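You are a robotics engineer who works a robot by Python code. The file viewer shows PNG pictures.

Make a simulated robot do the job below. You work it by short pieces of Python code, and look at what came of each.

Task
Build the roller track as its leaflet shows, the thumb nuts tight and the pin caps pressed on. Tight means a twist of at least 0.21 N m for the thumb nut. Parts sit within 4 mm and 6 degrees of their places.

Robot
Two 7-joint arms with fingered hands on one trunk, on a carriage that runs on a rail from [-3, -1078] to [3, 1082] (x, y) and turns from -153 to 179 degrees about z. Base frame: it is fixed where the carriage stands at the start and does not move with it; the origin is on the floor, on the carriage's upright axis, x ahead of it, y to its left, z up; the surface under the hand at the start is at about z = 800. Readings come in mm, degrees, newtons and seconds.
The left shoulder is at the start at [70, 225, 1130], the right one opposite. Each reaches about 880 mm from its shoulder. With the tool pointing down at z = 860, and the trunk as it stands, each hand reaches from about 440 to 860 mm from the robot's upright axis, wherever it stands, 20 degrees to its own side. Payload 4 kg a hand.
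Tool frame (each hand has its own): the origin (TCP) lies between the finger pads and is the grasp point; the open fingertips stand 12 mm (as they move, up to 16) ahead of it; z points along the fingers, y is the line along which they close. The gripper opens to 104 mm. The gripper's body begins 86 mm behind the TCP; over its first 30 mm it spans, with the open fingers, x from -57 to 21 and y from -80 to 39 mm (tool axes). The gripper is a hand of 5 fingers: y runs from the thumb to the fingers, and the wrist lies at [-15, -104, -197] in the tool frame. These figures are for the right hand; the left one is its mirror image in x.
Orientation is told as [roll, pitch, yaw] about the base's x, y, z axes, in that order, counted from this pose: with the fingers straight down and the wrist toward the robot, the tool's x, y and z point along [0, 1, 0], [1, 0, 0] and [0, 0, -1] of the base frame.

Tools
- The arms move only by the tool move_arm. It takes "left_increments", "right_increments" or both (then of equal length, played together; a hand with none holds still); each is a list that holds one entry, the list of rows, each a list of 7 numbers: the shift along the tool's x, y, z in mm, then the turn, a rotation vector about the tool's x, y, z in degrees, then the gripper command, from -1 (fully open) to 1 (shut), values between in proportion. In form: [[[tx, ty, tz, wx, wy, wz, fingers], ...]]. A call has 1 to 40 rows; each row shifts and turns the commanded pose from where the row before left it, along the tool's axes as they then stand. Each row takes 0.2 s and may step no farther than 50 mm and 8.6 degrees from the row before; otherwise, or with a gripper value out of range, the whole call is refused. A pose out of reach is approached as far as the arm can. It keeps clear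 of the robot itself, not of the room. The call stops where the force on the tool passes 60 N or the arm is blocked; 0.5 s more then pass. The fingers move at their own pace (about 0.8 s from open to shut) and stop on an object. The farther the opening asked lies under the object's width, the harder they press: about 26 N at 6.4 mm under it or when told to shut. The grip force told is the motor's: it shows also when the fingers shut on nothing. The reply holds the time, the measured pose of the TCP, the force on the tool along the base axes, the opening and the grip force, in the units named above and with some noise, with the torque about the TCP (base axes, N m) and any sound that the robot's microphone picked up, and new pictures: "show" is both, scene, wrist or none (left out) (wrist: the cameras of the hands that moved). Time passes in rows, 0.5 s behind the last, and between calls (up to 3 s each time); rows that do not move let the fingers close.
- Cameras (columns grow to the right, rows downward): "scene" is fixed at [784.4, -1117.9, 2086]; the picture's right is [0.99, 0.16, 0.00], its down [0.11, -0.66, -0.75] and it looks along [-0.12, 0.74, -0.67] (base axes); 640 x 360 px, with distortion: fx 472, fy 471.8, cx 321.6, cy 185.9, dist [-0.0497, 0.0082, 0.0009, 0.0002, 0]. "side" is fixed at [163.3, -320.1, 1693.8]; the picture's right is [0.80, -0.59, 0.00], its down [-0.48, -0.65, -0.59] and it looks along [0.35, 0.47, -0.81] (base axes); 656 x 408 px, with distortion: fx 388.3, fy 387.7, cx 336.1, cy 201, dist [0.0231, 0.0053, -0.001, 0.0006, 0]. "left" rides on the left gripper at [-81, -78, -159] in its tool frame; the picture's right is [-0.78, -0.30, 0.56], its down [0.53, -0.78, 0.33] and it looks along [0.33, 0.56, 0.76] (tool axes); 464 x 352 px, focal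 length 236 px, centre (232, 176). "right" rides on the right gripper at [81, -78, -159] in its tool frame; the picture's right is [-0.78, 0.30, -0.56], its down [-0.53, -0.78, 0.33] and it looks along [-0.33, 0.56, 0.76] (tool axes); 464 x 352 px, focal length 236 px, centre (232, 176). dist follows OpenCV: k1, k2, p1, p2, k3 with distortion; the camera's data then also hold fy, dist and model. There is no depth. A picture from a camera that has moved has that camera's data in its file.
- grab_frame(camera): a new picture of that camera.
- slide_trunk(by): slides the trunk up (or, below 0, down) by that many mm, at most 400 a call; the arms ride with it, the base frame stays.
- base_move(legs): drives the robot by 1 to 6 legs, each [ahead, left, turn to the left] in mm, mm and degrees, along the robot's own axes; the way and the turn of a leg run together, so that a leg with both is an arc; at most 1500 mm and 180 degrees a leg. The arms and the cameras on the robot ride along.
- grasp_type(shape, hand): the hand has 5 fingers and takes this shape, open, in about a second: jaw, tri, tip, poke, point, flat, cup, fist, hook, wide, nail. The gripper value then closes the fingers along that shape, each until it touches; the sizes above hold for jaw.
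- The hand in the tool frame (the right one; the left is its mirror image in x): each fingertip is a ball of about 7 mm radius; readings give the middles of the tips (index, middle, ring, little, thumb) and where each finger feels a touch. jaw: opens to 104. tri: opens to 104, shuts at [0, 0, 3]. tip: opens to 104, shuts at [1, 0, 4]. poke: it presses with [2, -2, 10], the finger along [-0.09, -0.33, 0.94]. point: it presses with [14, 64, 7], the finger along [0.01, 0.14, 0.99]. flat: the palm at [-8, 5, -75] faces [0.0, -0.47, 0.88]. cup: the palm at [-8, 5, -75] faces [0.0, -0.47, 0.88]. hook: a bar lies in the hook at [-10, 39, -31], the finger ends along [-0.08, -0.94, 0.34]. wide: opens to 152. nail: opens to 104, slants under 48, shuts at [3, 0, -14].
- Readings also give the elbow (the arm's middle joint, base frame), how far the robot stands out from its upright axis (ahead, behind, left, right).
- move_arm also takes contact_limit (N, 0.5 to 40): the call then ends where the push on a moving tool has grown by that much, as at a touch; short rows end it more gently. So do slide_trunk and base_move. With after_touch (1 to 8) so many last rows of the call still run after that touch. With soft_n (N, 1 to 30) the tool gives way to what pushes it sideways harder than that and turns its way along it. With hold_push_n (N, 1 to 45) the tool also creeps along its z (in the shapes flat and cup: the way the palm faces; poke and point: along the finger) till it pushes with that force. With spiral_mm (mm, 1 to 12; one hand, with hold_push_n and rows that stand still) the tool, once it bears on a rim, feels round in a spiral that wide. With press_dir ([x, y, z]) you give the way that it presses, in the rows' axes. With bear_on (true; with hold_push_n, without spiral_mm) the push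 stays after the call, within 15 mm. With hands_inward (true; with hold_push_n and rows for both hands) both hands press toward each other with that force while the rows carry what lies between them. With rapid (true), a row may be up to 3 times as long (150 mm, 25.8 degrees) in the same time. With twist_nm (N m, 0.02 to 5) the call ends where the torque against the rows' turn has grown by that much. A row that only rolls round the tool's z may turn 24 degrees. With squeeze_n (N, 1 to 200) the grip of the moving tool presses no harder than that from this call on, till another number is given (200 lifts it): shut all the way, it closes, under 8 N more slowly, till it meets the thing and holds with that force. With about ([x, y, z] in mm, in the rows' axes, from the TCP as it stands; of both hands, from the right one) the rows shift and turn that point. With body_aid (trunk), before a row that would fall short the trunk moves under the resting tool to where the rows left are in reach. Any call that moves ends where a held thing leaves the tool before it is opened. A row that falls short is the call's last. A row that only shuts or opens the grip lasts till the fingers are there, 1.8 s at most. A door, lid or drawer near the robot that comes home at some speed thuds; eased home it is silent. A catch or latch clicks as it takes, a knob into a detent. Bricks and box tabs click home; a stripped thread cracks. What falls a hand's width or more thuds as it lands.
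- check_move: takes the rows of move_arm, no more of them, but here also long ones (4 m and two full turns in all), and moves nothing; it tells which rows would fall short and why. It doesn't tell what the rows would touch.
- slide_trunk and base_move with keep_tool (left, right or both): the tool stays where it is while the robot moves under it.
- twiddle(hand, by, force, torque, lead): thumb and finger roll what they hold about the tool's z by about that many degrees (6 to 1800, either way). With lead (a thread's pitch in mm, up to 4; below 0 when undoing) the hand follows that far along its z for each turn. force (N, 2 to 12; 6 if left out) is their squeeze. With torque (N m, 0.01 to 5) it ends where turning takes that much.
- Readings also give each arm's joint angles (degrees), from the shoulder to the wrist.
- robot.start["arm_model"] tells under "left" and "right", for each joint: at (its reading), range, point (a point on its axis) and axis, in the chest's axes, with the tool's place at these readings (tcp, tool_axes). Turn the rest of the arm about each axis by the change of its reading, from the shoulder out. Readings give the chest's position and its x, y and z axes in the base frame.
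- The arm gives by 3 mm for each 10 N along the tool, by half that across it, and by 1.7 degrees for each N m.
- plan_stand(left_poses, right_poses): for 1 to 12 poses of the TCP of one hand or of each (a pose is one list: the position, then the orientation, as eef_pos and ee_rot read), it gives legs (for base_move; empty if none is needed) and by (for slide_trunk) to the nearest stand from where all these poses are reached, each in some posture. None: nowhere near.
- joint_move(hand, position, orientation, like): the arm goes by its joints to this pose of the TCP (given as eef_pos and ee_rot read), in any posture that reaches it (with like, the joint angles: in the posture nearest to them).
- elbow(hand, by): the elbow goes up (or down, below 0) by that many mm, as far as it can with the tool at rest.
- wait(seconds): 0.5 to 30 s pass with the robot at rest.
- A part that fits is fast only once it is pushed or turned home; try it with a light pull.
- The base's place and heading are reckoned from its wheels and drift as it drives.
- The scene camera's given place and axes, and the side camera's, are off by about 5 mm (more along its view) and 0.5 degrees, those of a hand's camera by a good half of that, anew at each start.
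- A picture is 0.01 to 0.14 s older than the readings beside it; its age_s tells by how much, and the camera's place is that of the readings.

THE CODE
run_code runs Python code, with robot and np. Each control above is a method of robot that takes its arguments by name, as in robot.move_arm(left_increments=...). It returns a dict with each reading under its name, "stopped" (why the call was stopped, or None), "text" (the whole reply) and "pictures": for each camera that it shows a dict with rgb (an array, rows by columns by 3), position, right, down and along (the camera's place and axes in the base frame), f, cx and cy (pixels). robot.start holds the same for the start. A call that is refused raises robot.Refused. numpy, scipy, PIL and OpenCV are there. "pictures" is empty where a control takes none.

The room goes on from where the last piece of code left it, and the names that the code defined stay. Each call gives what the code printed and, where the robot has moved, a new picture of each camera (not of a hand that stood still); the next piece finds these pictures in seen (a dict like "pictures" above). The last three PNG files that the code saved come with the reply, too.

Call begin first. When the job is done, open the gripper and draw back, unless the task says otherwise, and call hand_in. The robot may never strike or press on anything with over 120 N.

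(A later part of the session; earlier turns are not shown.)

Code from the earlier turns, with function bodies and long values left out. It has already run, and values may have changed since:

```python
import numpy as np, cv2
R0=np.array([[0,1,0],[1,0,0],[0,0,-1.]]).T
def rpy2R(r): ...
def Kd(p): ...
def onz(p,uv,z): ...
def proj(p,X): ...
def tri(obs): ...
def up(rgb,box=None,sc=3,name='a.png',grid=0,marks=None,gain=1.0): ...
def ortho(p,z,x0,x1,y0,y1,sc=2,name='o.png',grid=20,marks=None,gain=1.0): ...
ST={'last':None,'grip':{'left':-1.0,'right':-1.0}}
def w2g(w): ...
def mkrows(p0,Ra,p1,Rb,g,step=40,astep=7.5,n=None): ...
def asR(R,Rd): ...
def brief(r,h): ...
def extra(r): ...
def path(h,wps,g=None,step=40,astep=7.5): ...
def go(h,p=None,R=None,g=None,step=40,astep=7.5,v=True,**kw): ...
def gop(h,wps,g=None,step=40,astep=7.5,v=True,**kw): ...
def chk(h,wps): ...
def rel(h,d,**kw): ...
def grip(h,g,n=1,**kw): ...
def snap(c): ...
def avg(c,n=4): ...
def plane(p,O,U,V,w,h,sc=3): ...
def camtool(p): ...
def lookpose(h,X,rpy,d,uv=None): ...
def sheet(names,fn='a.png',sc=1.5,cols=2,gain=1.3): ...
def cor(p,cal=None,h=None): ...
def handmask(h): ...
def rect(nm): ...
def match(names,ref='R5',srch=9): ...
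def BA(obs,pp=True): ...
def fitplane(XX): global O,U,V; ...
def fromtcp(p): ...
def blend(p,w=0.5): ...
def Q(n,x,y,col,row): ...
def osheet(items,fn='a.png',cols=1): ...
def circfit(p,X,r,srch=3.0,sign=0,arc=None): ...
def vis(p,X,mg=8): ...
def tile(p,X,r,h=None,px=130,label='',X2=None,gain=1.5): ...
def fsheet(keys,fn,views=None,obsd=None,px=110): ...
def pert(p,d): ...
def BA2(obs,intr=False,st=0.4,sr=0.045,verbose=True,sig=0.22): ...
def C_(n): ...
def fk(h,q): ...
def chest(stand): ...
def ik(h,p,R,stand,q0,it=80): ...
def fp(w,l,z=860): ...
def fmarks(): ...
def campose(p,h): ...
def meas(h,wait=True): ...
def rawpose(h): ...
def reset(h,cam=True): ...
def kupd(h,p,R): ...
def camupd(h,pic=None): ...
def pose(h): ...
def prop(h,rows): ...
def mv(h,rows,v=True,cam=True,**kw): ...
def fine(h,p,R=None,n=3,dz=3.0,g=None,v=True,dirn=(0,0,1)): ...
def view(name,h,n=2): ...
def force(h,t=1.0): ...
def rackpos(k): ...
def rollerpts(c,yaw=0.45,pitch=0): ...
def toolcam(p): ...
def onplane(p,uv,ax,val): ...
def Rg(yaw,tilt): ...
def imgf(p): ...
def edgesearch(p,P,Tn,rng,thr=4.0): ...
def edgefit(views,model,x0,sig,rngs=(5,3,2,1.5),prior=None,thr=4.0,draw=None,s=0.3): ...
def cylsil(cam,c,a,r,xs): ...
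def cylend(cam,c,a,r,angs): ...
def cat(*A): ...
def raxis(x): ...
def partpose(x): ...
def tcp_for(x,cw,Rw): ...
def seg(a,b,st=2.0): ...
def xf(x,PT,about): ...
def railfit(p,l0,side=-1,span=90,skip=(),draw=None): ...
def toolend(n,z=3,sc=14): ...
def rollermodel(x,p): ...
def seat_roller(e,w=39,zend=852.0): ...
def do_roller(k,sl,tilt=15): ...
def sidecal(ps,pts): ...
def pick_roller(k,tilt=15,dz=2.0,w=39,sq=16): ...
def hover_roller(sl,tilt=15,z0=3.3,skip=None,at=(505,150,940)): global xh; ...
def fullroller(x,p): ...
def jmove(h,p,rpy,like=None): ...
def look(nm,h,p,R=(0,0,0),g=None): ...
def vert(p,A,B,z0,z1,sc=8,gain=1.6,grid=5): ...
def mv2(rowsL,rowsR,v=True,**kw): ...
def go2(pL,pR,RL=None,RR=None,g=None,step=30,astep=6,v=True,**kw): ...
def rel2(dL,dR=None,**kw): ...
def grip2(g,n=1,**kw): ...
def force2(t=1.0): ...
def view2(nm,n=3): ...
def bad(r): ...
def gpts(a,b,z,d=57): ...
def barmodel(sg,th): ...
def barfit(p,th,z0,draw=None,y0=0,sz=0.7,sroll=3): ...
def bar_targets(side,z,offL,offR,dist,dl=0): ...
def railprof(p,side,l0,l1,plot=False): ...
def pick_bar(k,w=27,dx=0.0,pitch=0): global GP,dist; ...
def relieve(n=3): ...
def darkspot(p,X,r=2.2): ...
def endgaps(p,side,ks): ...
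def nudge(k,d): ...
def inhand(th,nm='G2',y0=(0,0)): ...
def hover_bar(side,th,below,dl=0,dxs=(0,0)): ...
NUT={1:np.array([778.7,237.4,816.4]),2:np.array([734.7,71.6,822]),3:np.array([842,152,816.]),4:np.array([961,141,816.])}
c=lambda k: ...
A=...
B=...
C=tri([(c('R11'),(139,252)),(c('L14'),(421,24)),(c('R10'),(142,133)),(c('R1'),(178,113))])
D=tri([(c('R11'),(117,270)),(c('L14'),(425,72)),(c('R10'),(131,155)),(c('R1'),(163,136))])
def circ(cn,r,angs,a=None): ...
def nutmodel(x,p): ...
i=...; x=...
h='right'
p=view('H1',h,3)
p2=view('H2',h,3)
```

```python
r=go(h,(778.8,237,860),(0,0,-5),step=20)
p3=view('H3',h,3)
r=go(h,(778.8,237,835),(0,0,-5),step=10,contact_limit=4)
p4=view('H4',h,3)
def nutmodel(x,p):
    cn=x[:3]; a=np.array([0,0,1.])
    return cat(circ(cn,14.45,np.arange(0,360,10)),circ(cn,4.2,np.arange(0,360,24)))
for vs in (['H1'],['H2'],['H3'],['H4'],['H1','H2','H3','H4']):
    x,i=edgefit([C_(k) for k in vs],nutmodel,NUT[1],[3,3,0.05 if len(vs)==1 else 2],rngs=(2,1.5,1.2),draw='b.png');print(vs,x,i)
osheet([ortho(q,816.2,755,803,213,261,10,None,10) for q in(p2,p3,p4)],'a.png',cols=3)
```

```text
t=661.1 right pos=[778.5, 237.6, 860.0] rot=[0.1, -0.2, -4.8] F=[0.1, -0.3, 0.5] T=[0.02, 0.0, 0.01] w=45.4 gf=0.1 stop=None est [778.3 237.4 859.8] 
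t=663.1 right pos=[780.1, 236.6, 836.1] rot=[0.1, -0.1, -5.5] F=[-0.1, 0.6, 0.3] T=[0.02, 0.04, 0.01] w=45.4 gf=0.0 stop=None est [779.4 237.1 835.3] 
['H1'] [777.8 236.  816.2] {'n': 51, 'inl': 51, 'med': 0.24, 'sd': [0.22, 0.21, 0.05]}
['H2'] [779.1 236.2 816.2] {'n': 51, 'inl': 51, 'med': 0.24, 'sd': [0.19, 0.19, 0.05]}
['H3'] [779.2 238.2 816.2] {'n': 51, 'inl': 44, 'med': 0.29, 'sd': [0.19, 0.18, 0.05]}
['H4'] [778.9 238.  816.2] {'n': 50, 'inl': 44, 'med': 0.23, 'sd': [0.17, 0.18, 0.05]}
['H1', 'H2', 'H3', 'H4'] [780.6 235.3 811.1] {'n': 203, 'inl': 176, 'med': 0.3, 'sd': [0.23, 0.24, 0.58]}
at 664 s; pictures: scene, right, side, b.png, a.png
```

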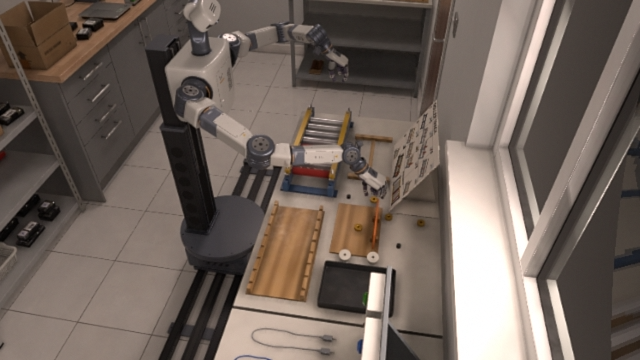

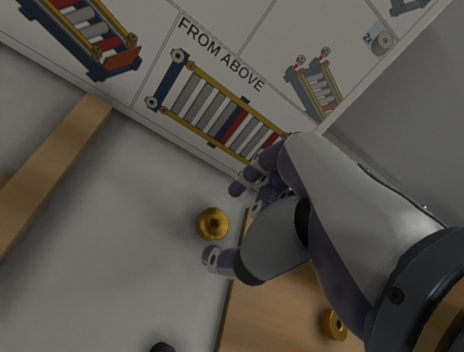

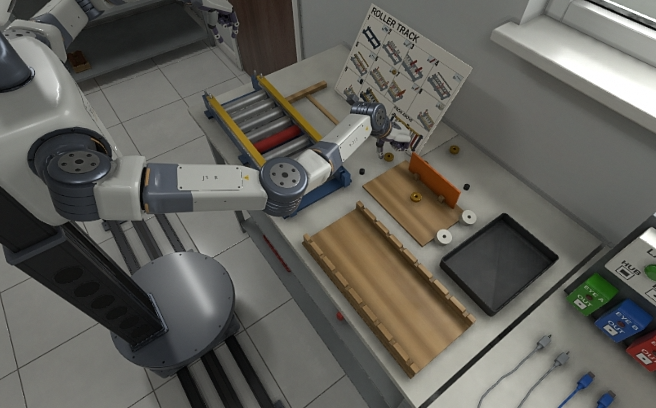

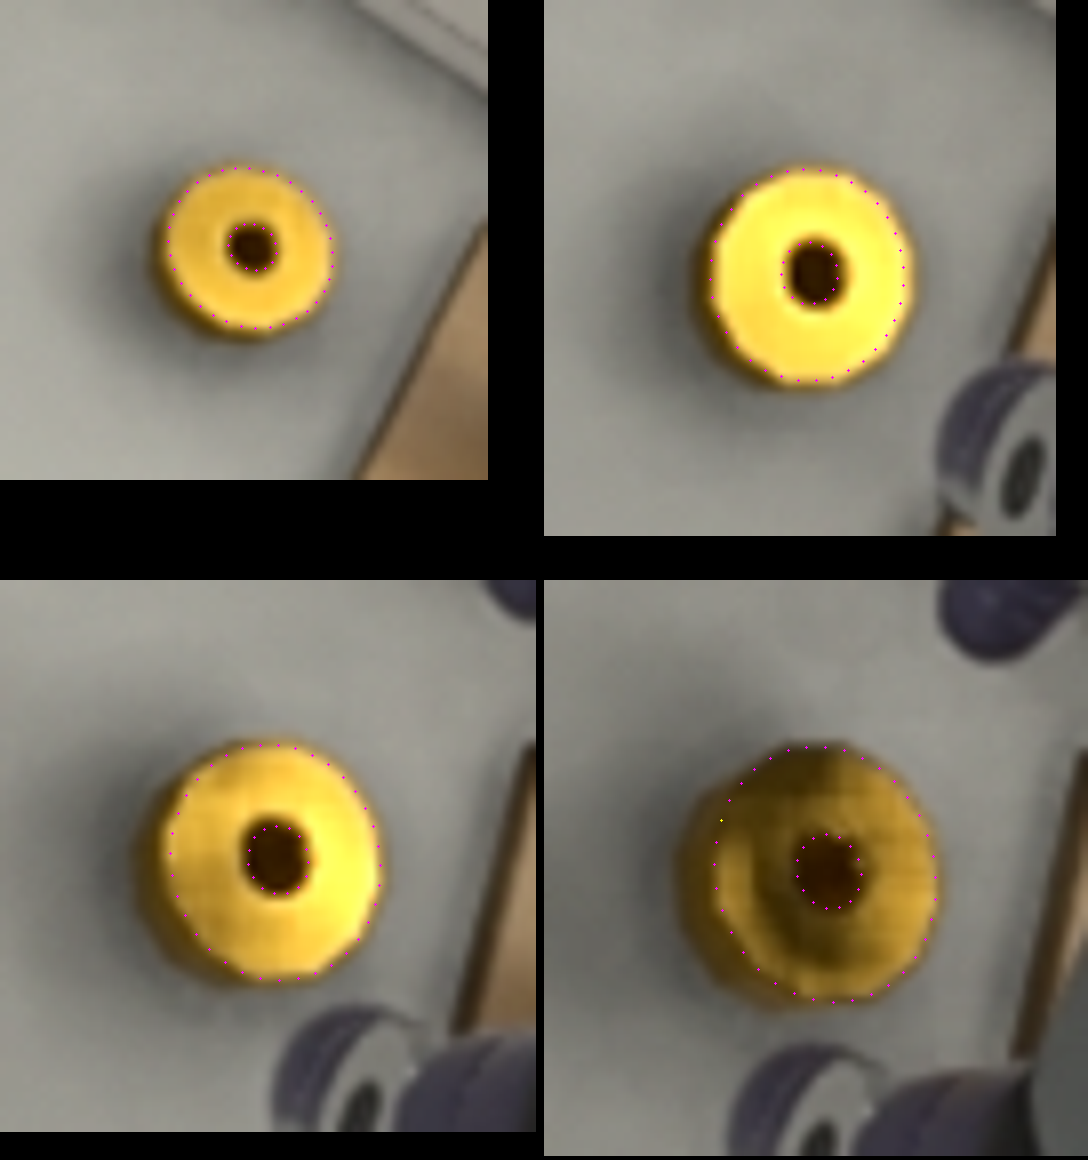

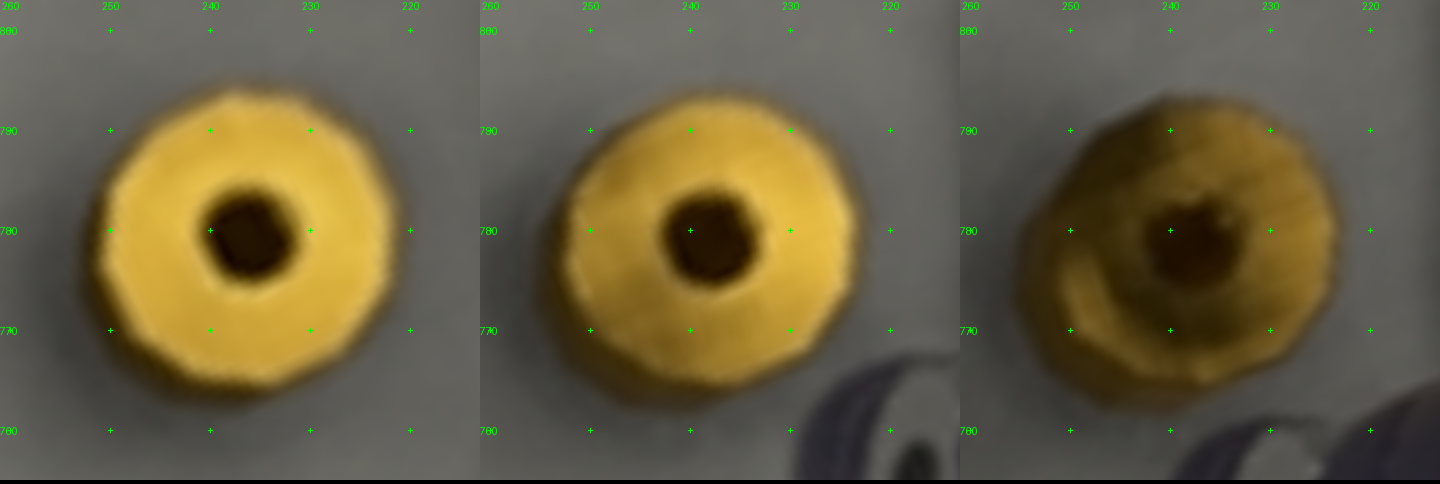

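```python
r=go(h,(779.0,237.8,824),(0,0,-5),step=6,contact_limit=4)
r=go(h,(779.0,237.8,814.5),(0,0,-5),step=4,contact_limit=4)
p5=view('H5',h,3)
if not bad(r):
    r=grip(h,w2g(34),1); r=grip(h,1,1,squeeze_n=12); print(r['right_fingertips'],r.get('right_touch'))
    print(force(h))
p6=view('H6',h,3)
osheet([up(q,(160,130,320,290),5,None,gain=1.6) for q in(p5,p6)],'a.png',cols=2)
```

```text
t=664.4 right pos=[778.7, 237.1, 824.8] rot=[0.0, -0.2, -4.9] F=[0.2, 0.3, 0.3] T=[0.0, -0.01, -0.02] w=45.4 gf=0.1 stop=None est [778.9 237.7 824.2] 
t=665.6 right pos=[778.4, 237.1, 815.2] rot=[0.0, 0.3, -4.9] F=[0.8, -0.7, 0.2] T=[-0.01, 0.03, 0.01] w=45.4 gf=0.1 stop=None est [778.8 237.5 814.4] 
t=667.2 right pos=[777.6, 237.3, 813.8] rot=[0.0, 0.3, -4.9] F=[-0.1, 1.2, 0.5] T=[0.03, 0.02, -0.01] w=33.5 gf=0.1 stop=None est [778.6 237.5 814.4] left_mean force: [-0.12, 0.23, 0.27] | right_mean force: [-0.25, 0.0, -0.27]
t=669.2 right pos=[777.6, 237.4, 813.8] rot=[0.0, 0.3, -4.9] F=[-0.6, -0.6, 0.7] T=[-0.01, -0.02, 0.01] w=0.1 gf=11.5 stop=None est [778.6 237.5 814.4] left_mean force: [0.09, 0.06, 0.03] | right_mean force: [-0.09, 0.06, -0.06]
[[3.6, 4.2, 3.4], [-8.5, -4.3, -49.2], [-24.9, -7.2, -58.6], [-35.7, -8.5, -64.1], [-0.3, -5.3, 2.9]] None
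[0.1 0.  0. ]
at 671 s; pictures: scene, right, side, a.png
```

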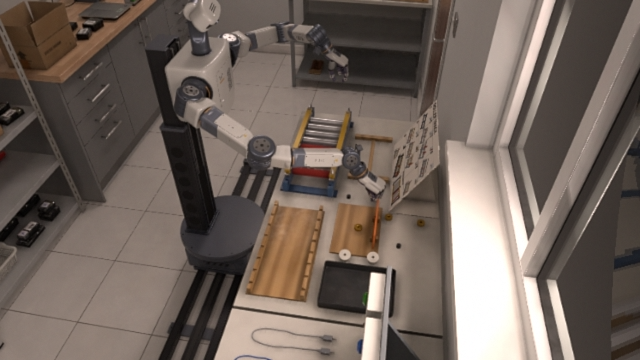

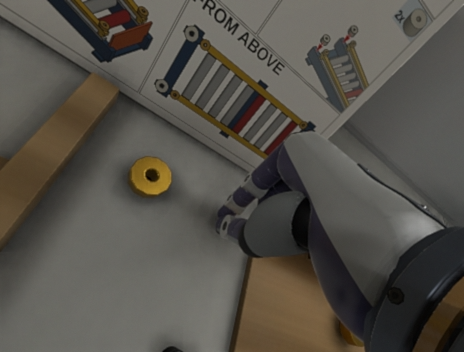

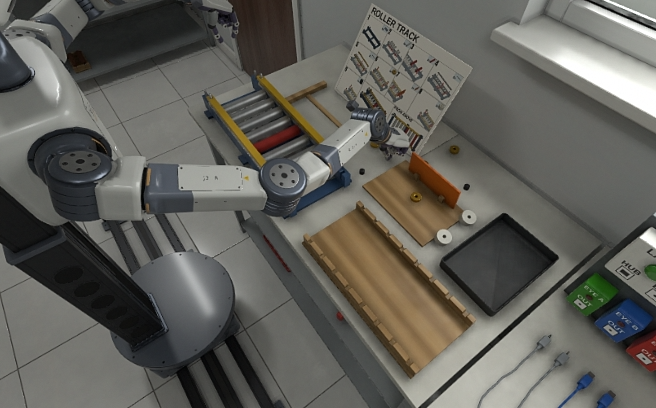

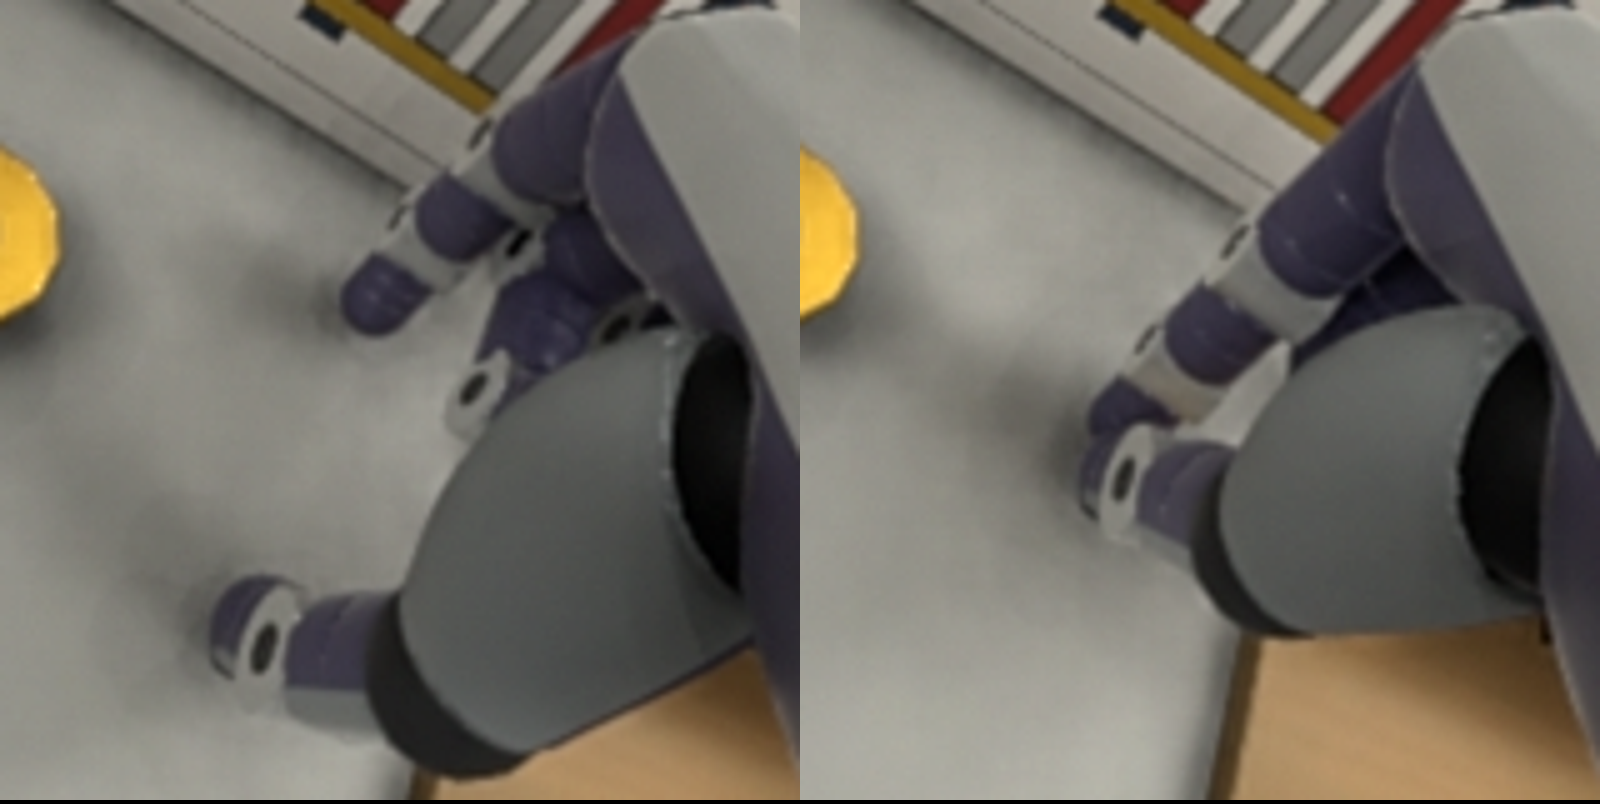

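```python
r=grip(h,w2g(46),1)
p7=view('H7',h,3)
r=go(h,(778.8,237.5,870),(0,0,-5),step=15)
p8=view('H8',h,3)
for q in (p5,p6,p7): print(onz(q,(151.5,175),816.2))
osheet([up(q,None,2,None,gain=1.3) for q in(p4,p5,p7,p8)],'a.png',cols=2)
s=avg('side',3); up(s,(300,100,500,260),5,'b.png')
```

```text
t=672.2 right pos=[777.6, 237.4, 813.8] rot=[0.0, 0.3, -4.9] F=[-0.5, -1.0, -0.3] T=[0.0, 0.0, -0.03] w=45.0 gf=0.1 stop=None est [778.6 237.5 814.4] left_mean force: [0.31, 0.17, -0.03] | right_mean force: [-0.05, -0.09, 0.25]
t=674.0 right pos=[777.8, 238.2, 870.9] rot=[0.1, -0.1, -4.9] F=[-0.2, -0.3, 0.1] T=[0.01, -0.04, -0.01] w=45.3 gf=0.0 stop=None est [778.2 237.6 870.2] 
[781.6 306.4 816.2]
[781.4 306.4 816.2]
[781.4 306.4 816.2]
at 675 s; pictures: scene, right, side, a.png, b.png
```

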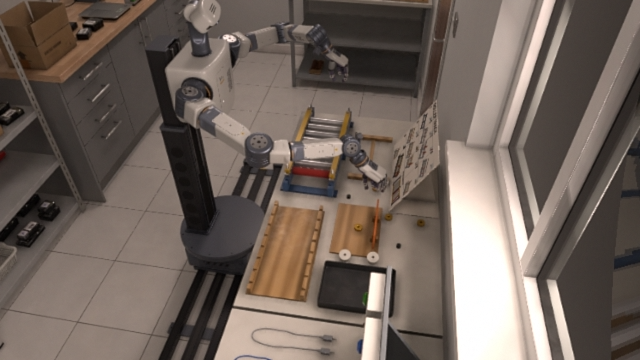

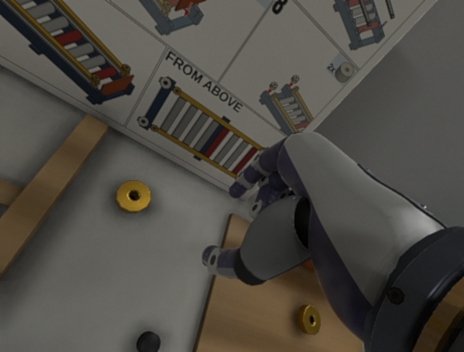

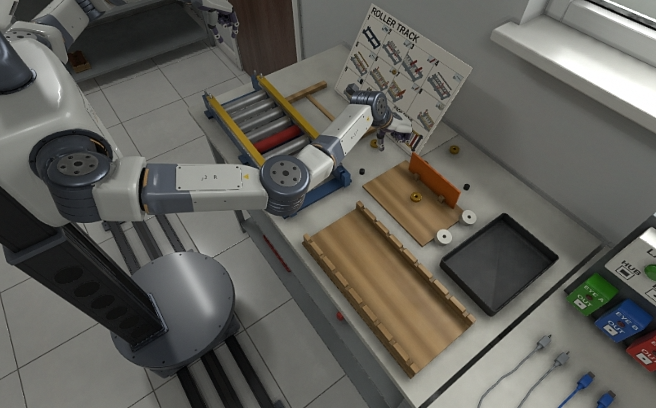

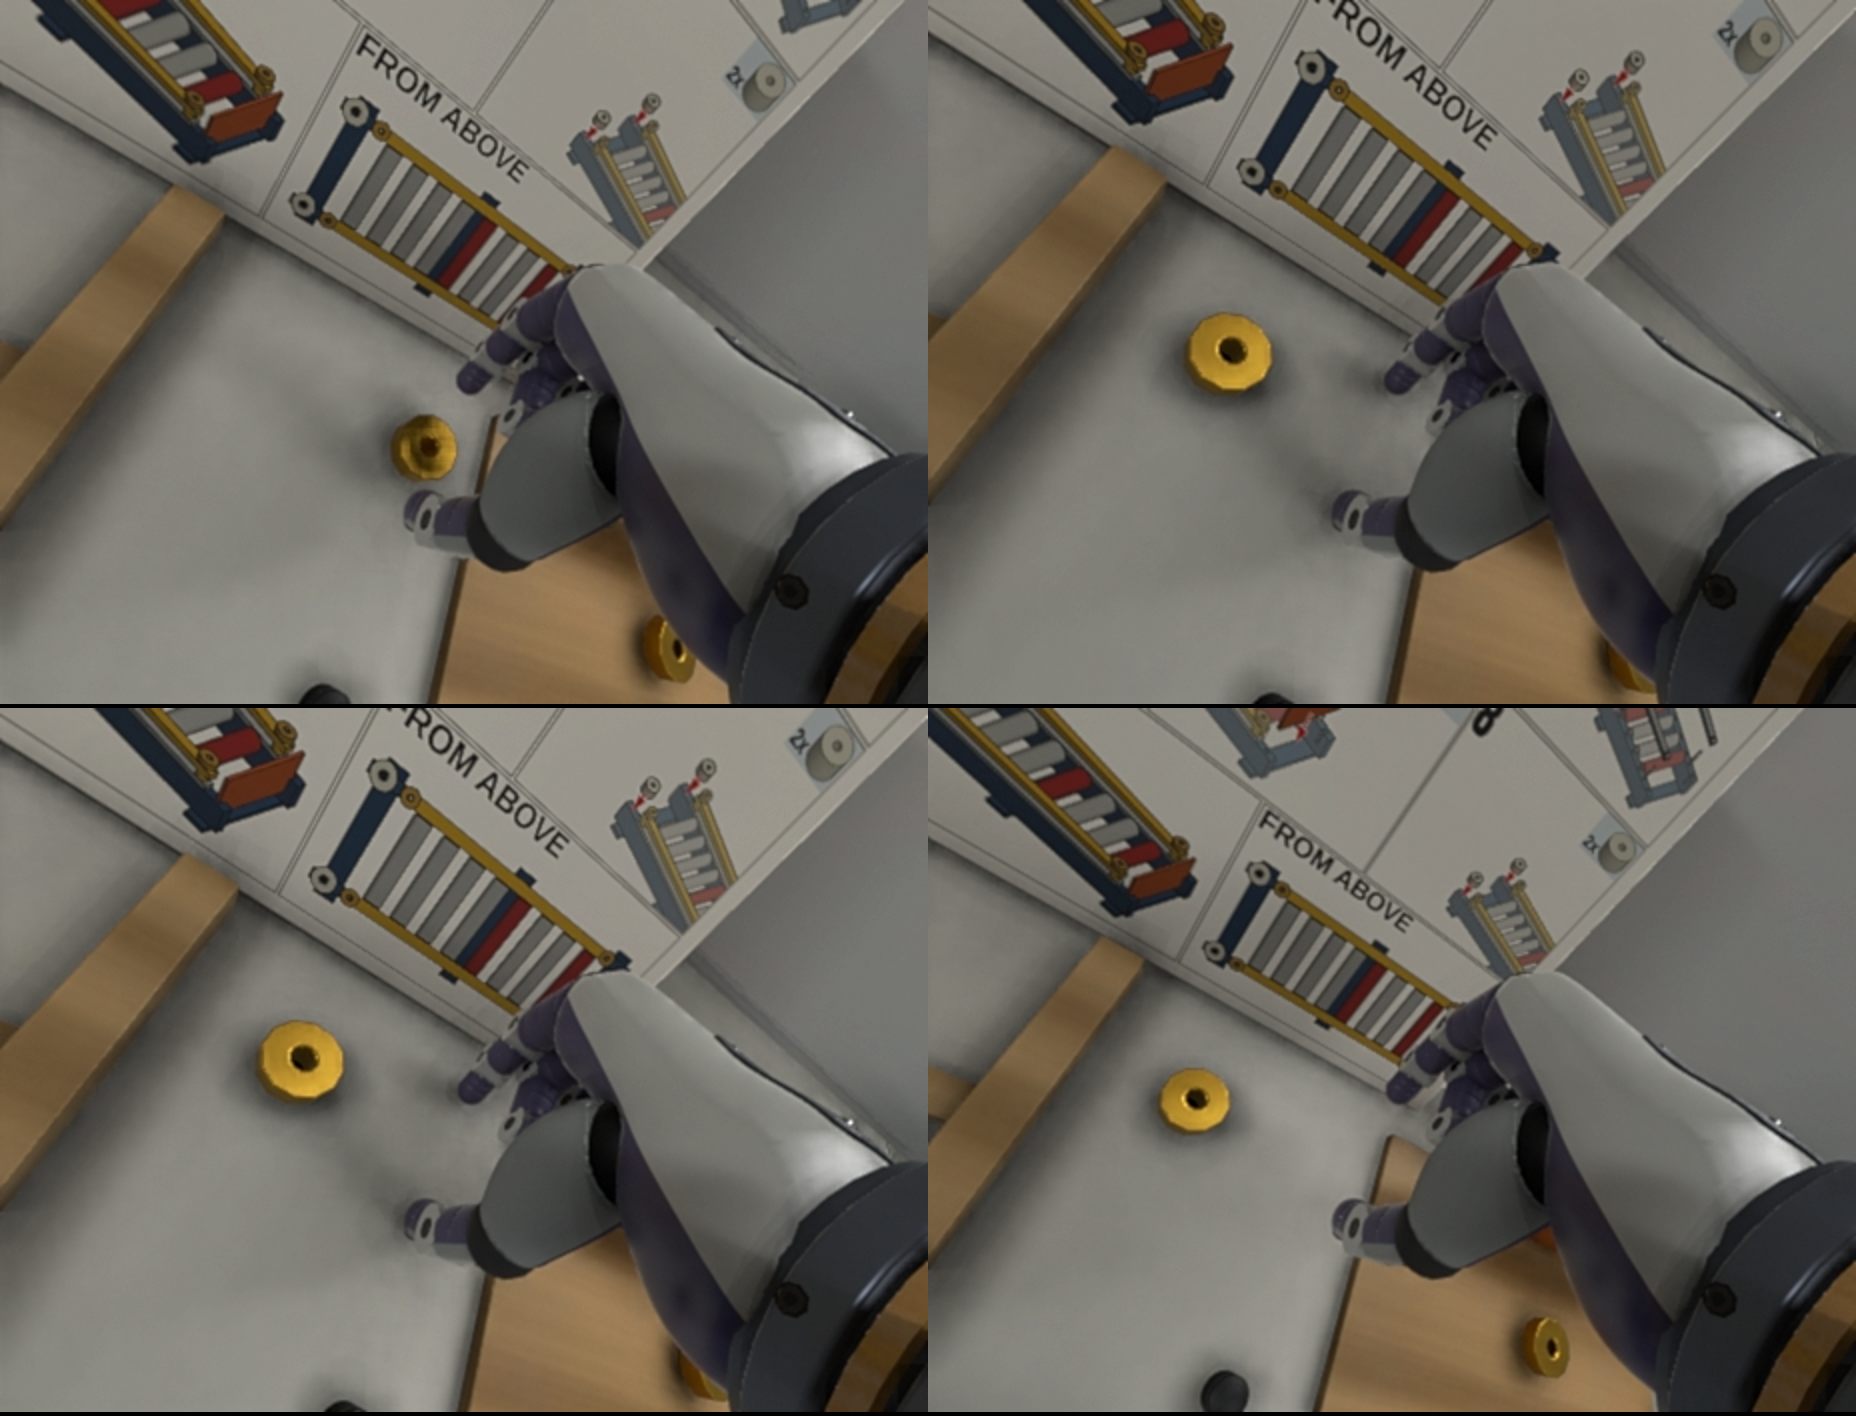

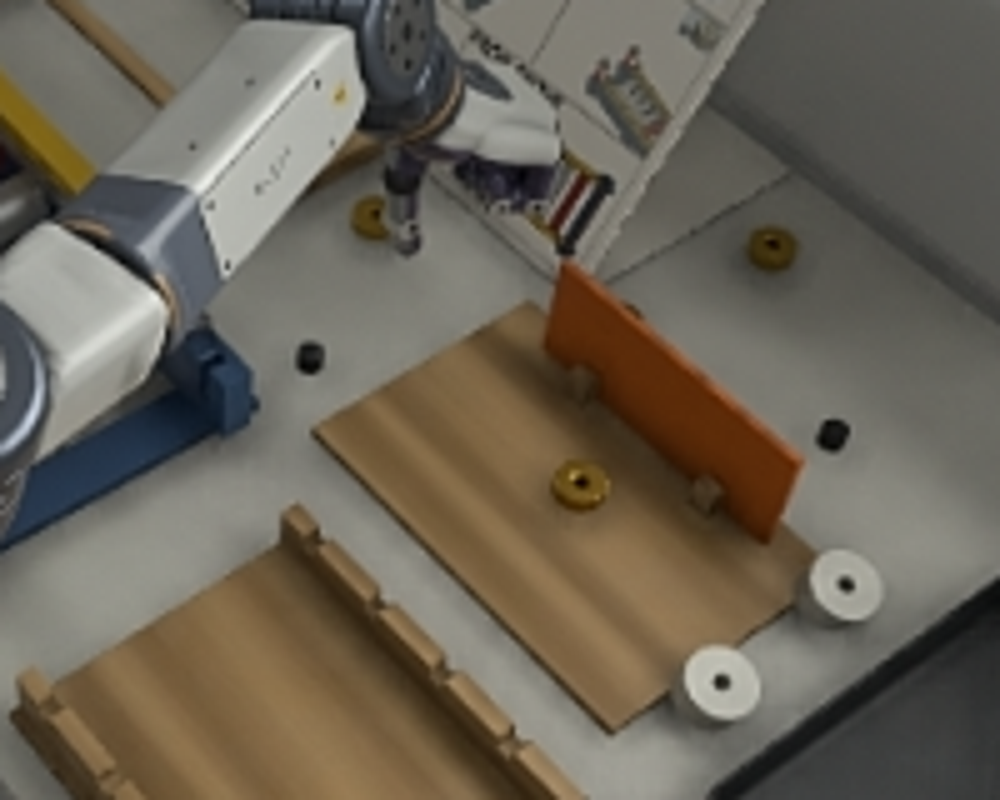

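```python
src='''
def circ(cn,r,angs,a=None):
    t=np.radians(angs); cn=np.array(cn,float)
    if a is None: u,v=np.array([1.,0,0]),np.array([0,1.,0])
    else: u=np.cross([0,1,0],a);u/=np.linalg.norm(u);v=np.cross(a,u)
    return cn+r*(np.outer(np.cos(t),u)+np.outer(np.sin(t),v)),np.outer(-np.sin(t),u)+np.outer(np.cos(t),v)
def poly12(cn,rf,ph,a=None):
    cn=np.array(cn,float)
    if a is None: u,v=np.array([1.,0,0]),np.array([0,1.,0])
    else: u=np.cross([0,1,0],a);u/=np.linalg.norm(u);v=np.cross(a,u)
    P=[];T=[]
    for k in range(12):
        t=np.radians(ph+30*k); n=np.cos(t)*u+np.sin(t)*v; e=-np.sin(t)*u+np.cos(t)*v
        for s in(-2.6,-1,1,2.6): P.append(cn+rf*n+s*e);T.append(e)
    return np.array(P),np.array(T)
def nutm(x,p): return cat(poly12(x[:3],x[4],x[3]),circ(x[:3],4.6,np.arange(0,360,24)))
def nutfit(p,X,draw=None,rngs=(3,2,1.5),sz=0.05):
    best=None; vs=p if isinstance(p,list) else [p]
    for ph in(-10,0,10):
        x,i=edgefit(vs,nutm,[*X,ph,14.5],[3,3,sz,10,0.3],rngs=rngs)
        if best is None or i['med']<best[1]['med']: best=(x,i)
    x,i=edgefit(vs,nutm,best[0],[3,3,sz,10,0.3],rngs=(1.5,),draw=draw); x[3]=(x[3]+15)%30-15
    return x,i
def goldfrac(p,X,r=12):
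    P,_=circ(X,r*0.75,np.arange(0,360,10)); uv=np.round(proj(p,P)).astype(int); c=p['rgb'][uv[:,1].clip(0,351),uv[:,0].clip(0,463)].astype(float)
    return float(((c[:,0]>1.6*c[:,2]+3)&(c[:,1]>1.3*c[:,2])).mean())
'''
exec(src); open('lib6.py','w').write(src)
for q in (p7,p8): print(nutfit(q,[781.4,306.4,816.2],'b.png'))
r=go(h,(781.4,306.4,870),(0,0,0))
r=go(h,(781.4,306.4,845),(0,0,0),step=10,contact_limit=4)
p9=view('H9',h,3); x,i=nutfit(p9,[781.4,306.4,816.2],'b.png'); print(x,i,goldfrac(p9,x[:3]))
```

```text
(array([781.7, 306.4, 816.2,  -4.8,  14.1]), {'n': 63, 'inl': 57, 'med': 0.15, 'sd': [0.11, 0.1, 0.05, 2.14, 0.08]})
(array([782.3, 306.2, 816.2,  -4.9,  14.2]), {'n': 63, 'inl': 61, 'med': 0.13, 'sd': [0.12, 0.12, 0.05, 2.61, 0.09]})
t=675.4 right pos=[781.2, 306.8, 869.3] rot=[0.0, 0.1, -0.3] F=[0.1, -0.3, 0.3] T=[-0.01, 0.01, 0.0] w=45.3 gf=0.1 stop=None est [781.2 306.3 869.7] 
t=676.8 right pos=[782.3, 307.5, 845.3] rot=[0.0, 0.2, 0.2] F=[0.8, -0.2, 0.3] T=[-0.01, 0.01, 0.02] w=45.3 gf=0.1 stop=None est [781.3 306.9 844.9] 
[781.1 305.6 816.2  -4.1  13.9] {'n': 63, 'inl': 62, 'med': 0.12, 'sd': [0.13, 0.13, 0.05, 2.75, 0.09]} 1.0
at 677 s; pictures: scene, right, side, b.png
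```

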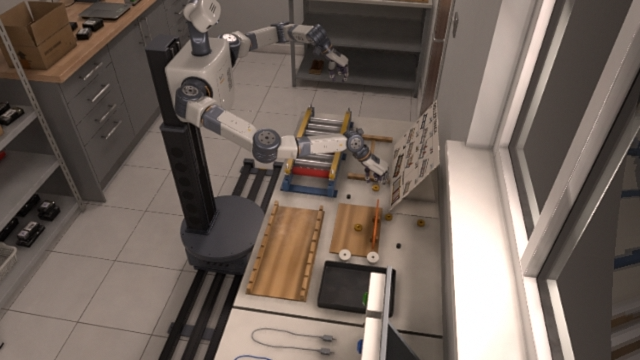

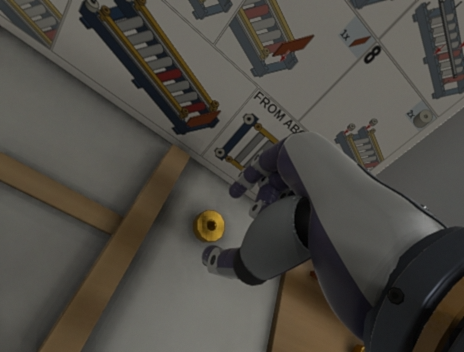

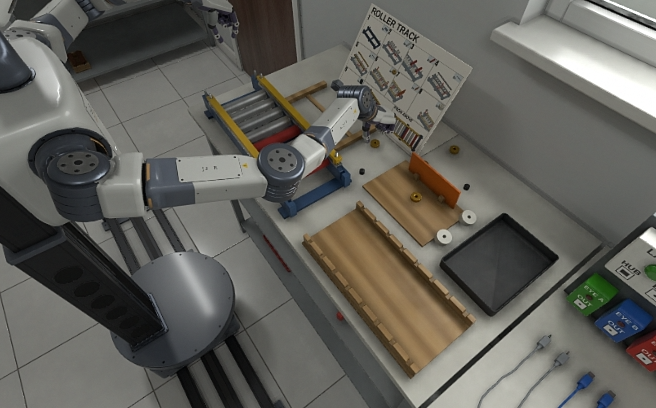

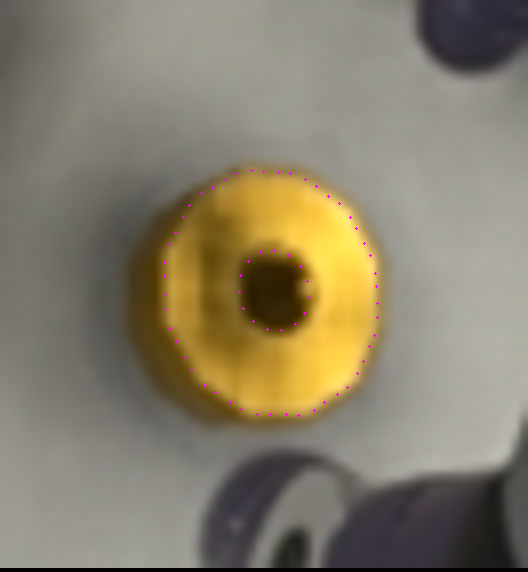

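```python
X=np.array([781.3,305.9,816.2])
r=go(h,(*X[:2],826),(0,0,-4.5),step=6,contact_limit=4)
q=view('H10',h,2); print(goldfrac(q,X)); x,i=nutfit(q,X); print(x,i)
if goldfrac(q,X)>0.6 and not bad(r):
    X=0.5*(X+x[:3])
    r=go(h,(*X[:2],814.5),(0,0,-4.5),step=4,contact_limit=4)
    p5=view('H11',h,3); print(goldfrac(p5,X),nutfit(p5,X))
    if not bad(r) and goldfrac(p5,X)>0.6:
        r=grip(h,w2g(34),1); r=grip(h,1,1,squeeze_n=12); print(r['right_fingertips'],r.get('right_touch'))
        print(force(h))
p6=view('H12',h,3)
osheet([up(q,(160,130,320,290),5,None,gain=1.6) for q in(p5,p6)],'a.png',cols=2)
```

```text
t=678.6 right pos=[782.0, 306.1, 827.2] rot=[0.2, -0.3, -4.5] F=[0.2, 0.7, 0.5] T=[-0.01, 0.0, 0.03] w=45.3 gf=0.0 stop=None est [781.7 305.8 826.3] 
1.0
[781.8 306.3 816.2  -3.3  14.3] {'n': 62, 'inl': 54, 'med': 0.13, 'sd': [0.13, 0.14, 0.05, 2.8, 0.1]}
t=680.1 right pos=[781.7, 306.2, 814.0] rot=[-0.5, 0.0, -4.5] F=[-0.4, 0.2, 0.3] T=[-0.01, 0.02, -0.01] w=45.3 gf=0.2 stop=None est [781.5 306.  814.4] 
1.0 (array([781.1, 306.6, 816.2,  -3.6,  14.3]), {'n': 62, 'inl': 49, 'med': 0.17, 'sd': [0.14, 0.13, 0.05, 2.71, 0.09]})
t=681.5 right pos=[781.7, 306.1, 814.3] rot=[-0.5, 0.0, -4.5] F=[0.5, -0.1, -0.1] T=[-0.01, 0.02, 0.05] w=33.4 gf=0.1 stop=None est [781.5 306.  814.4] left_mean force: [-0.26, -0.04, -0.19] | right_mean force: [-0.13, 0.24, -0.18]
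t=682.9 right pos=[781.7, 306.1, 814.0] rot=[-0.5, 0.0, -4.5] F=[0.5, 0.0, -0.7] T=[0.0, -0.01, -0.04] w=21.8 gf=12.2 stop=None est [781.5 306.  814.4] left_mean force: [0.18, 0.08, -0.14] | right_mean force: [0.16, -0.11, 0.07] | right_touch: [[0.9, 12.2, 3.9], -, -, -, [-0.4, -14.3, 2.9]]
[[1.2, 18.5, 3.5], [-7.5, -3.4, -52.9], [-24.9, -6.6, -60.5], [-35.9, -7.4, -67.6], [0.4, -20.3, 3.1]] [[0.9, 12.2, 3.9], None, None, None, [-0.4, -14.3, 2.9]]
[0.1 0.1 0. ]
at 684 s; pictures: scene, right, side, a.png
```

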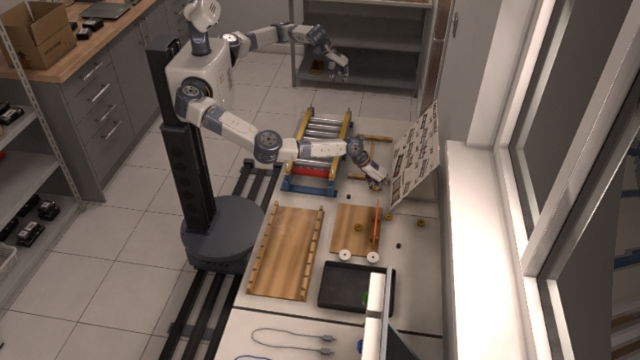

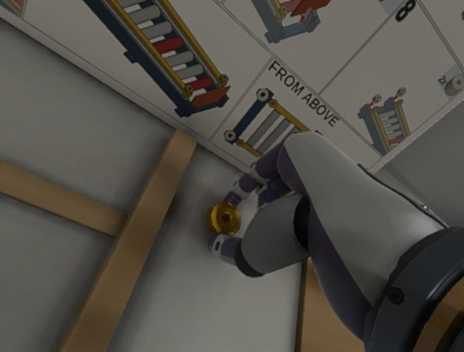

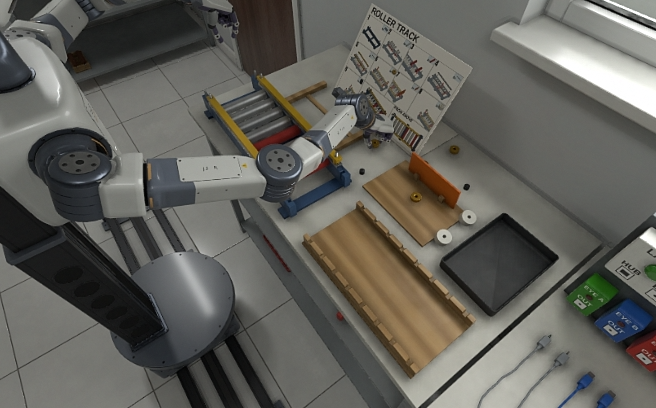

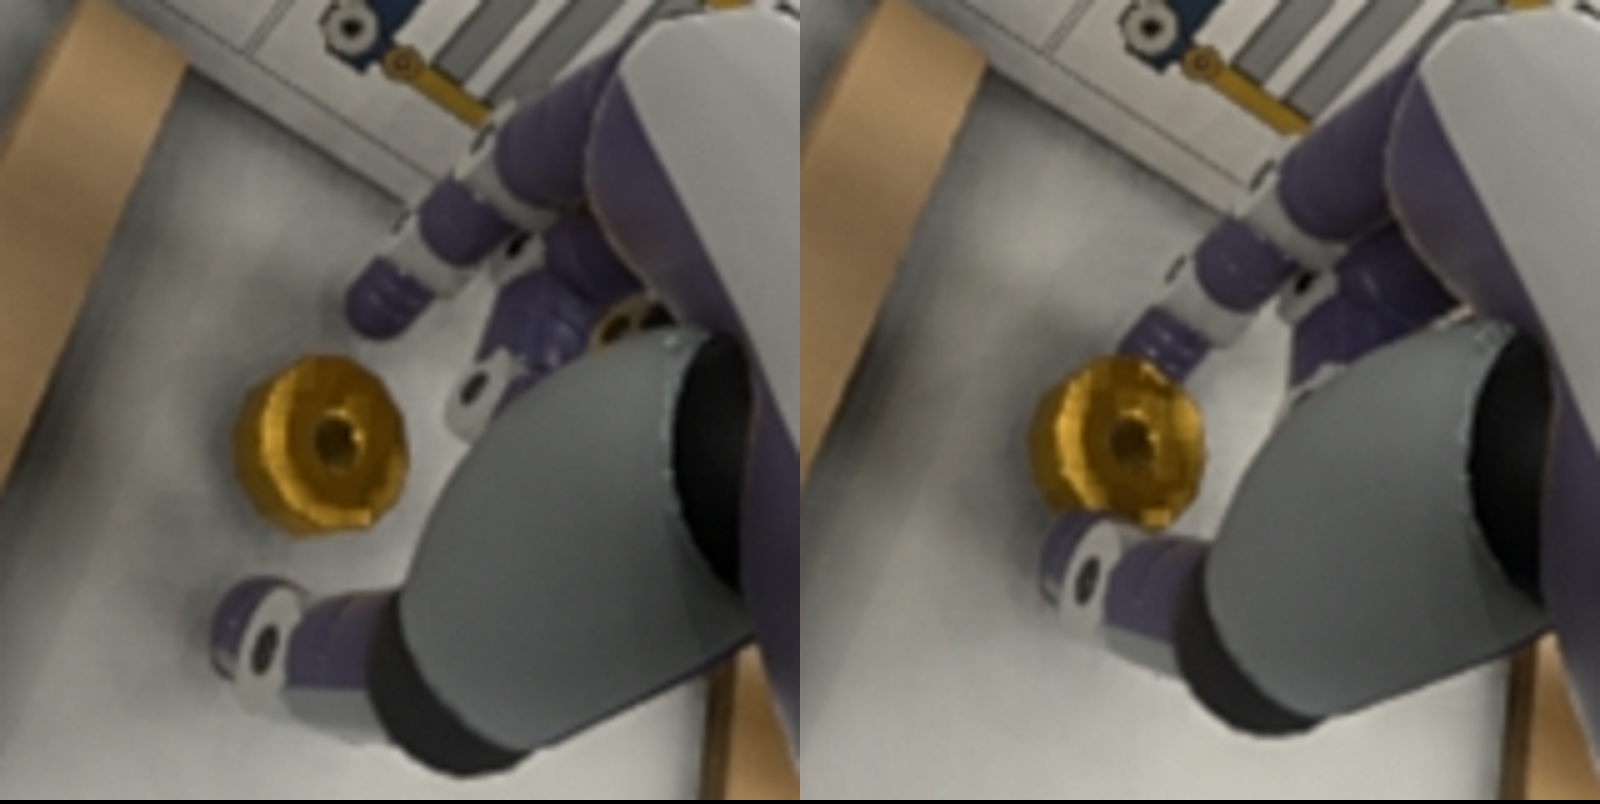

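```python
src='''
def inhand(q):
    """picture with camera pose in a pseudo frame: TCP at origin, axes as base at rot 0"""
    R=rpy2R(q['rot']); M=R0@R.T; d=dict(q); d['position']=M@(np.array(q['position'])-q['tcp'])
    for k in('right','down','along'): d[k]=M@np.array(q[k])
    return d
def nutm2(x,p):
    a=np.array([np.tan(np.radians(x[4])),np.tan(np.radians(x[5])),1]);a/=np.linalg.norm(a)
    return cat(poly12(x[:3],14.25,x[3],a),circ(x[:3],4.6,np.arange(0,360,24),a))
def nuthand(q,x0=(0,0,1.8,0,0,0),draw=None,tilt=3):
    d=inhand(q); m=np.ones((352,464),np.uint8)
    for t in (q['tips'][0],q['tips'][4]):
        uv=proj(d,R0@t); cv2.circle(m,tuple(int(round(a)) for a in uv),10,0,-1)
    d['mask']=m
    return edgefit([d],nutm2,x0,[2,2,0.1,6,tilt,tilt],rngs=(2.5,1.5,1.2),draw=draw,thr=2.5)
'''
exec(src); open('lib6.py','a').write(src)
print(nuthand(p5),nuthand(p6))
r=rel(h,(0,0,24),step=8); r=go(h,(775,300,950),(0,0,0),step=25)
p7=view('H13',h,3); print(nuthand(p7,draw='b.png'),ST['last']['right_fingertips'],force(h,2))
r=go(h,(660,274.8,955),(0,0,0),step=25); pa=view('H14',h,3)
r=go(h,(607.3,274.8,950),(0,0,0),step=20); pb=view('H15',h,3)
print(nuthand(pb))
osheet([up(q,(100,130,320,330),4,None,gain=1.5,marks=proj(q,[[607.3,274.8,908],[607.3,274.8,892]])) for q in(pa,pb)],'a.png',cols=2)
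```

```text
(array([-0.4,  0.5,  1.8,  0.3,  0.6, -0.4]), {'n': 63, 'inl': 53, 'med': 0.16, 'sd': [0.15, 0.14, 0.1, 2.54, 1.11, 1.08]}) (array([-0.7,  1.2,  1.8,  3.1, -0.1, -0.2]), {'n': 47, 'inl': 39, 'med': 0.12, 'sd': [0.22, 0.15, 0.1, 2.92, 1.59, 1.16]})
t=685.4 right pos=[780.4, 307.0, 838.2] rot=[-0.5, 0.0, -4.5] F=[-0.6, 0.5, 0.6] T=[0.0, -0.05, -0.03] w=21.6 gf=12.1 stop=None est [781.5 306.2 838.4] right_touch: [[1.0, 13.0, 3.3], -, -, -, [-0.1, -14.2, 3.4]]
t=686.9 right pos=[774.7, 299.4, 950.9] rot=[0.0, 0.1, 0.3] F=[0.2, -0.1, -0.6] T=[-0.03, 0.03, -0.01] w=21.5 gf=11.8 stop=None est [775.2 299.9 950.3] right_touch: [[0.9, 13.0, 3.9], -, -, -, [-0.2, -13.5, 3.4]]
(array([-0.6,  1.7,  1.8, -0.5,  1.6,  0.3]), {'n': 47, 'inl': 38, 'med': 0.32, 'sd': [0.22, 0.19, 0.1, 3.24, 1.77, 1.52]}) [[1.2, 18.5, 3.5], [-7.5, -2.4, -58.1], [-25.5, -3.9, -64.6], [-36.8, -5.6, -70.1], [1.6, -20.1, 3.6]] [-0.1 -0.1 -0.7]
t=690.9 right pos=[659.2, 273.7, 954.2] rot=[0.3, -0.1, -0.1] F=[0.5, -0.2, -0.5] T=[-0.03, 0.0, 0.02] w=21.5 gf=12.2 stop=None est [658.9 273.9 955.1] right_touch: [[0.5, 13.9, 3.9], -, -, -, [0.8, -14.0, 2.5]]
t=692.5 right pos=[608.0, 276.4, 950.7] rot=[-0.4, 0.0, 0.0] F=[0.1, 0.6, -1.0] T=[0.02, 0.01, 0.01] w=21.5 gf=12.1 stop=None est [607.4 275.6 950. ] right_touch: [[1.3, 13.5, 4.6], -, -, -, [0.8, -13.7, 3.2]]
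(array([-0.6,  1.7,  1.8, -1.5,  2.1,  0.9]), {'n': 50, 'inl': 40, 'med': 0.28, 'sd': [0.19, 0.17, 0.1, 3.33, 1.6, 1.57]})
at 693 s; pictures: scene, right, side, b.png, a.png
```

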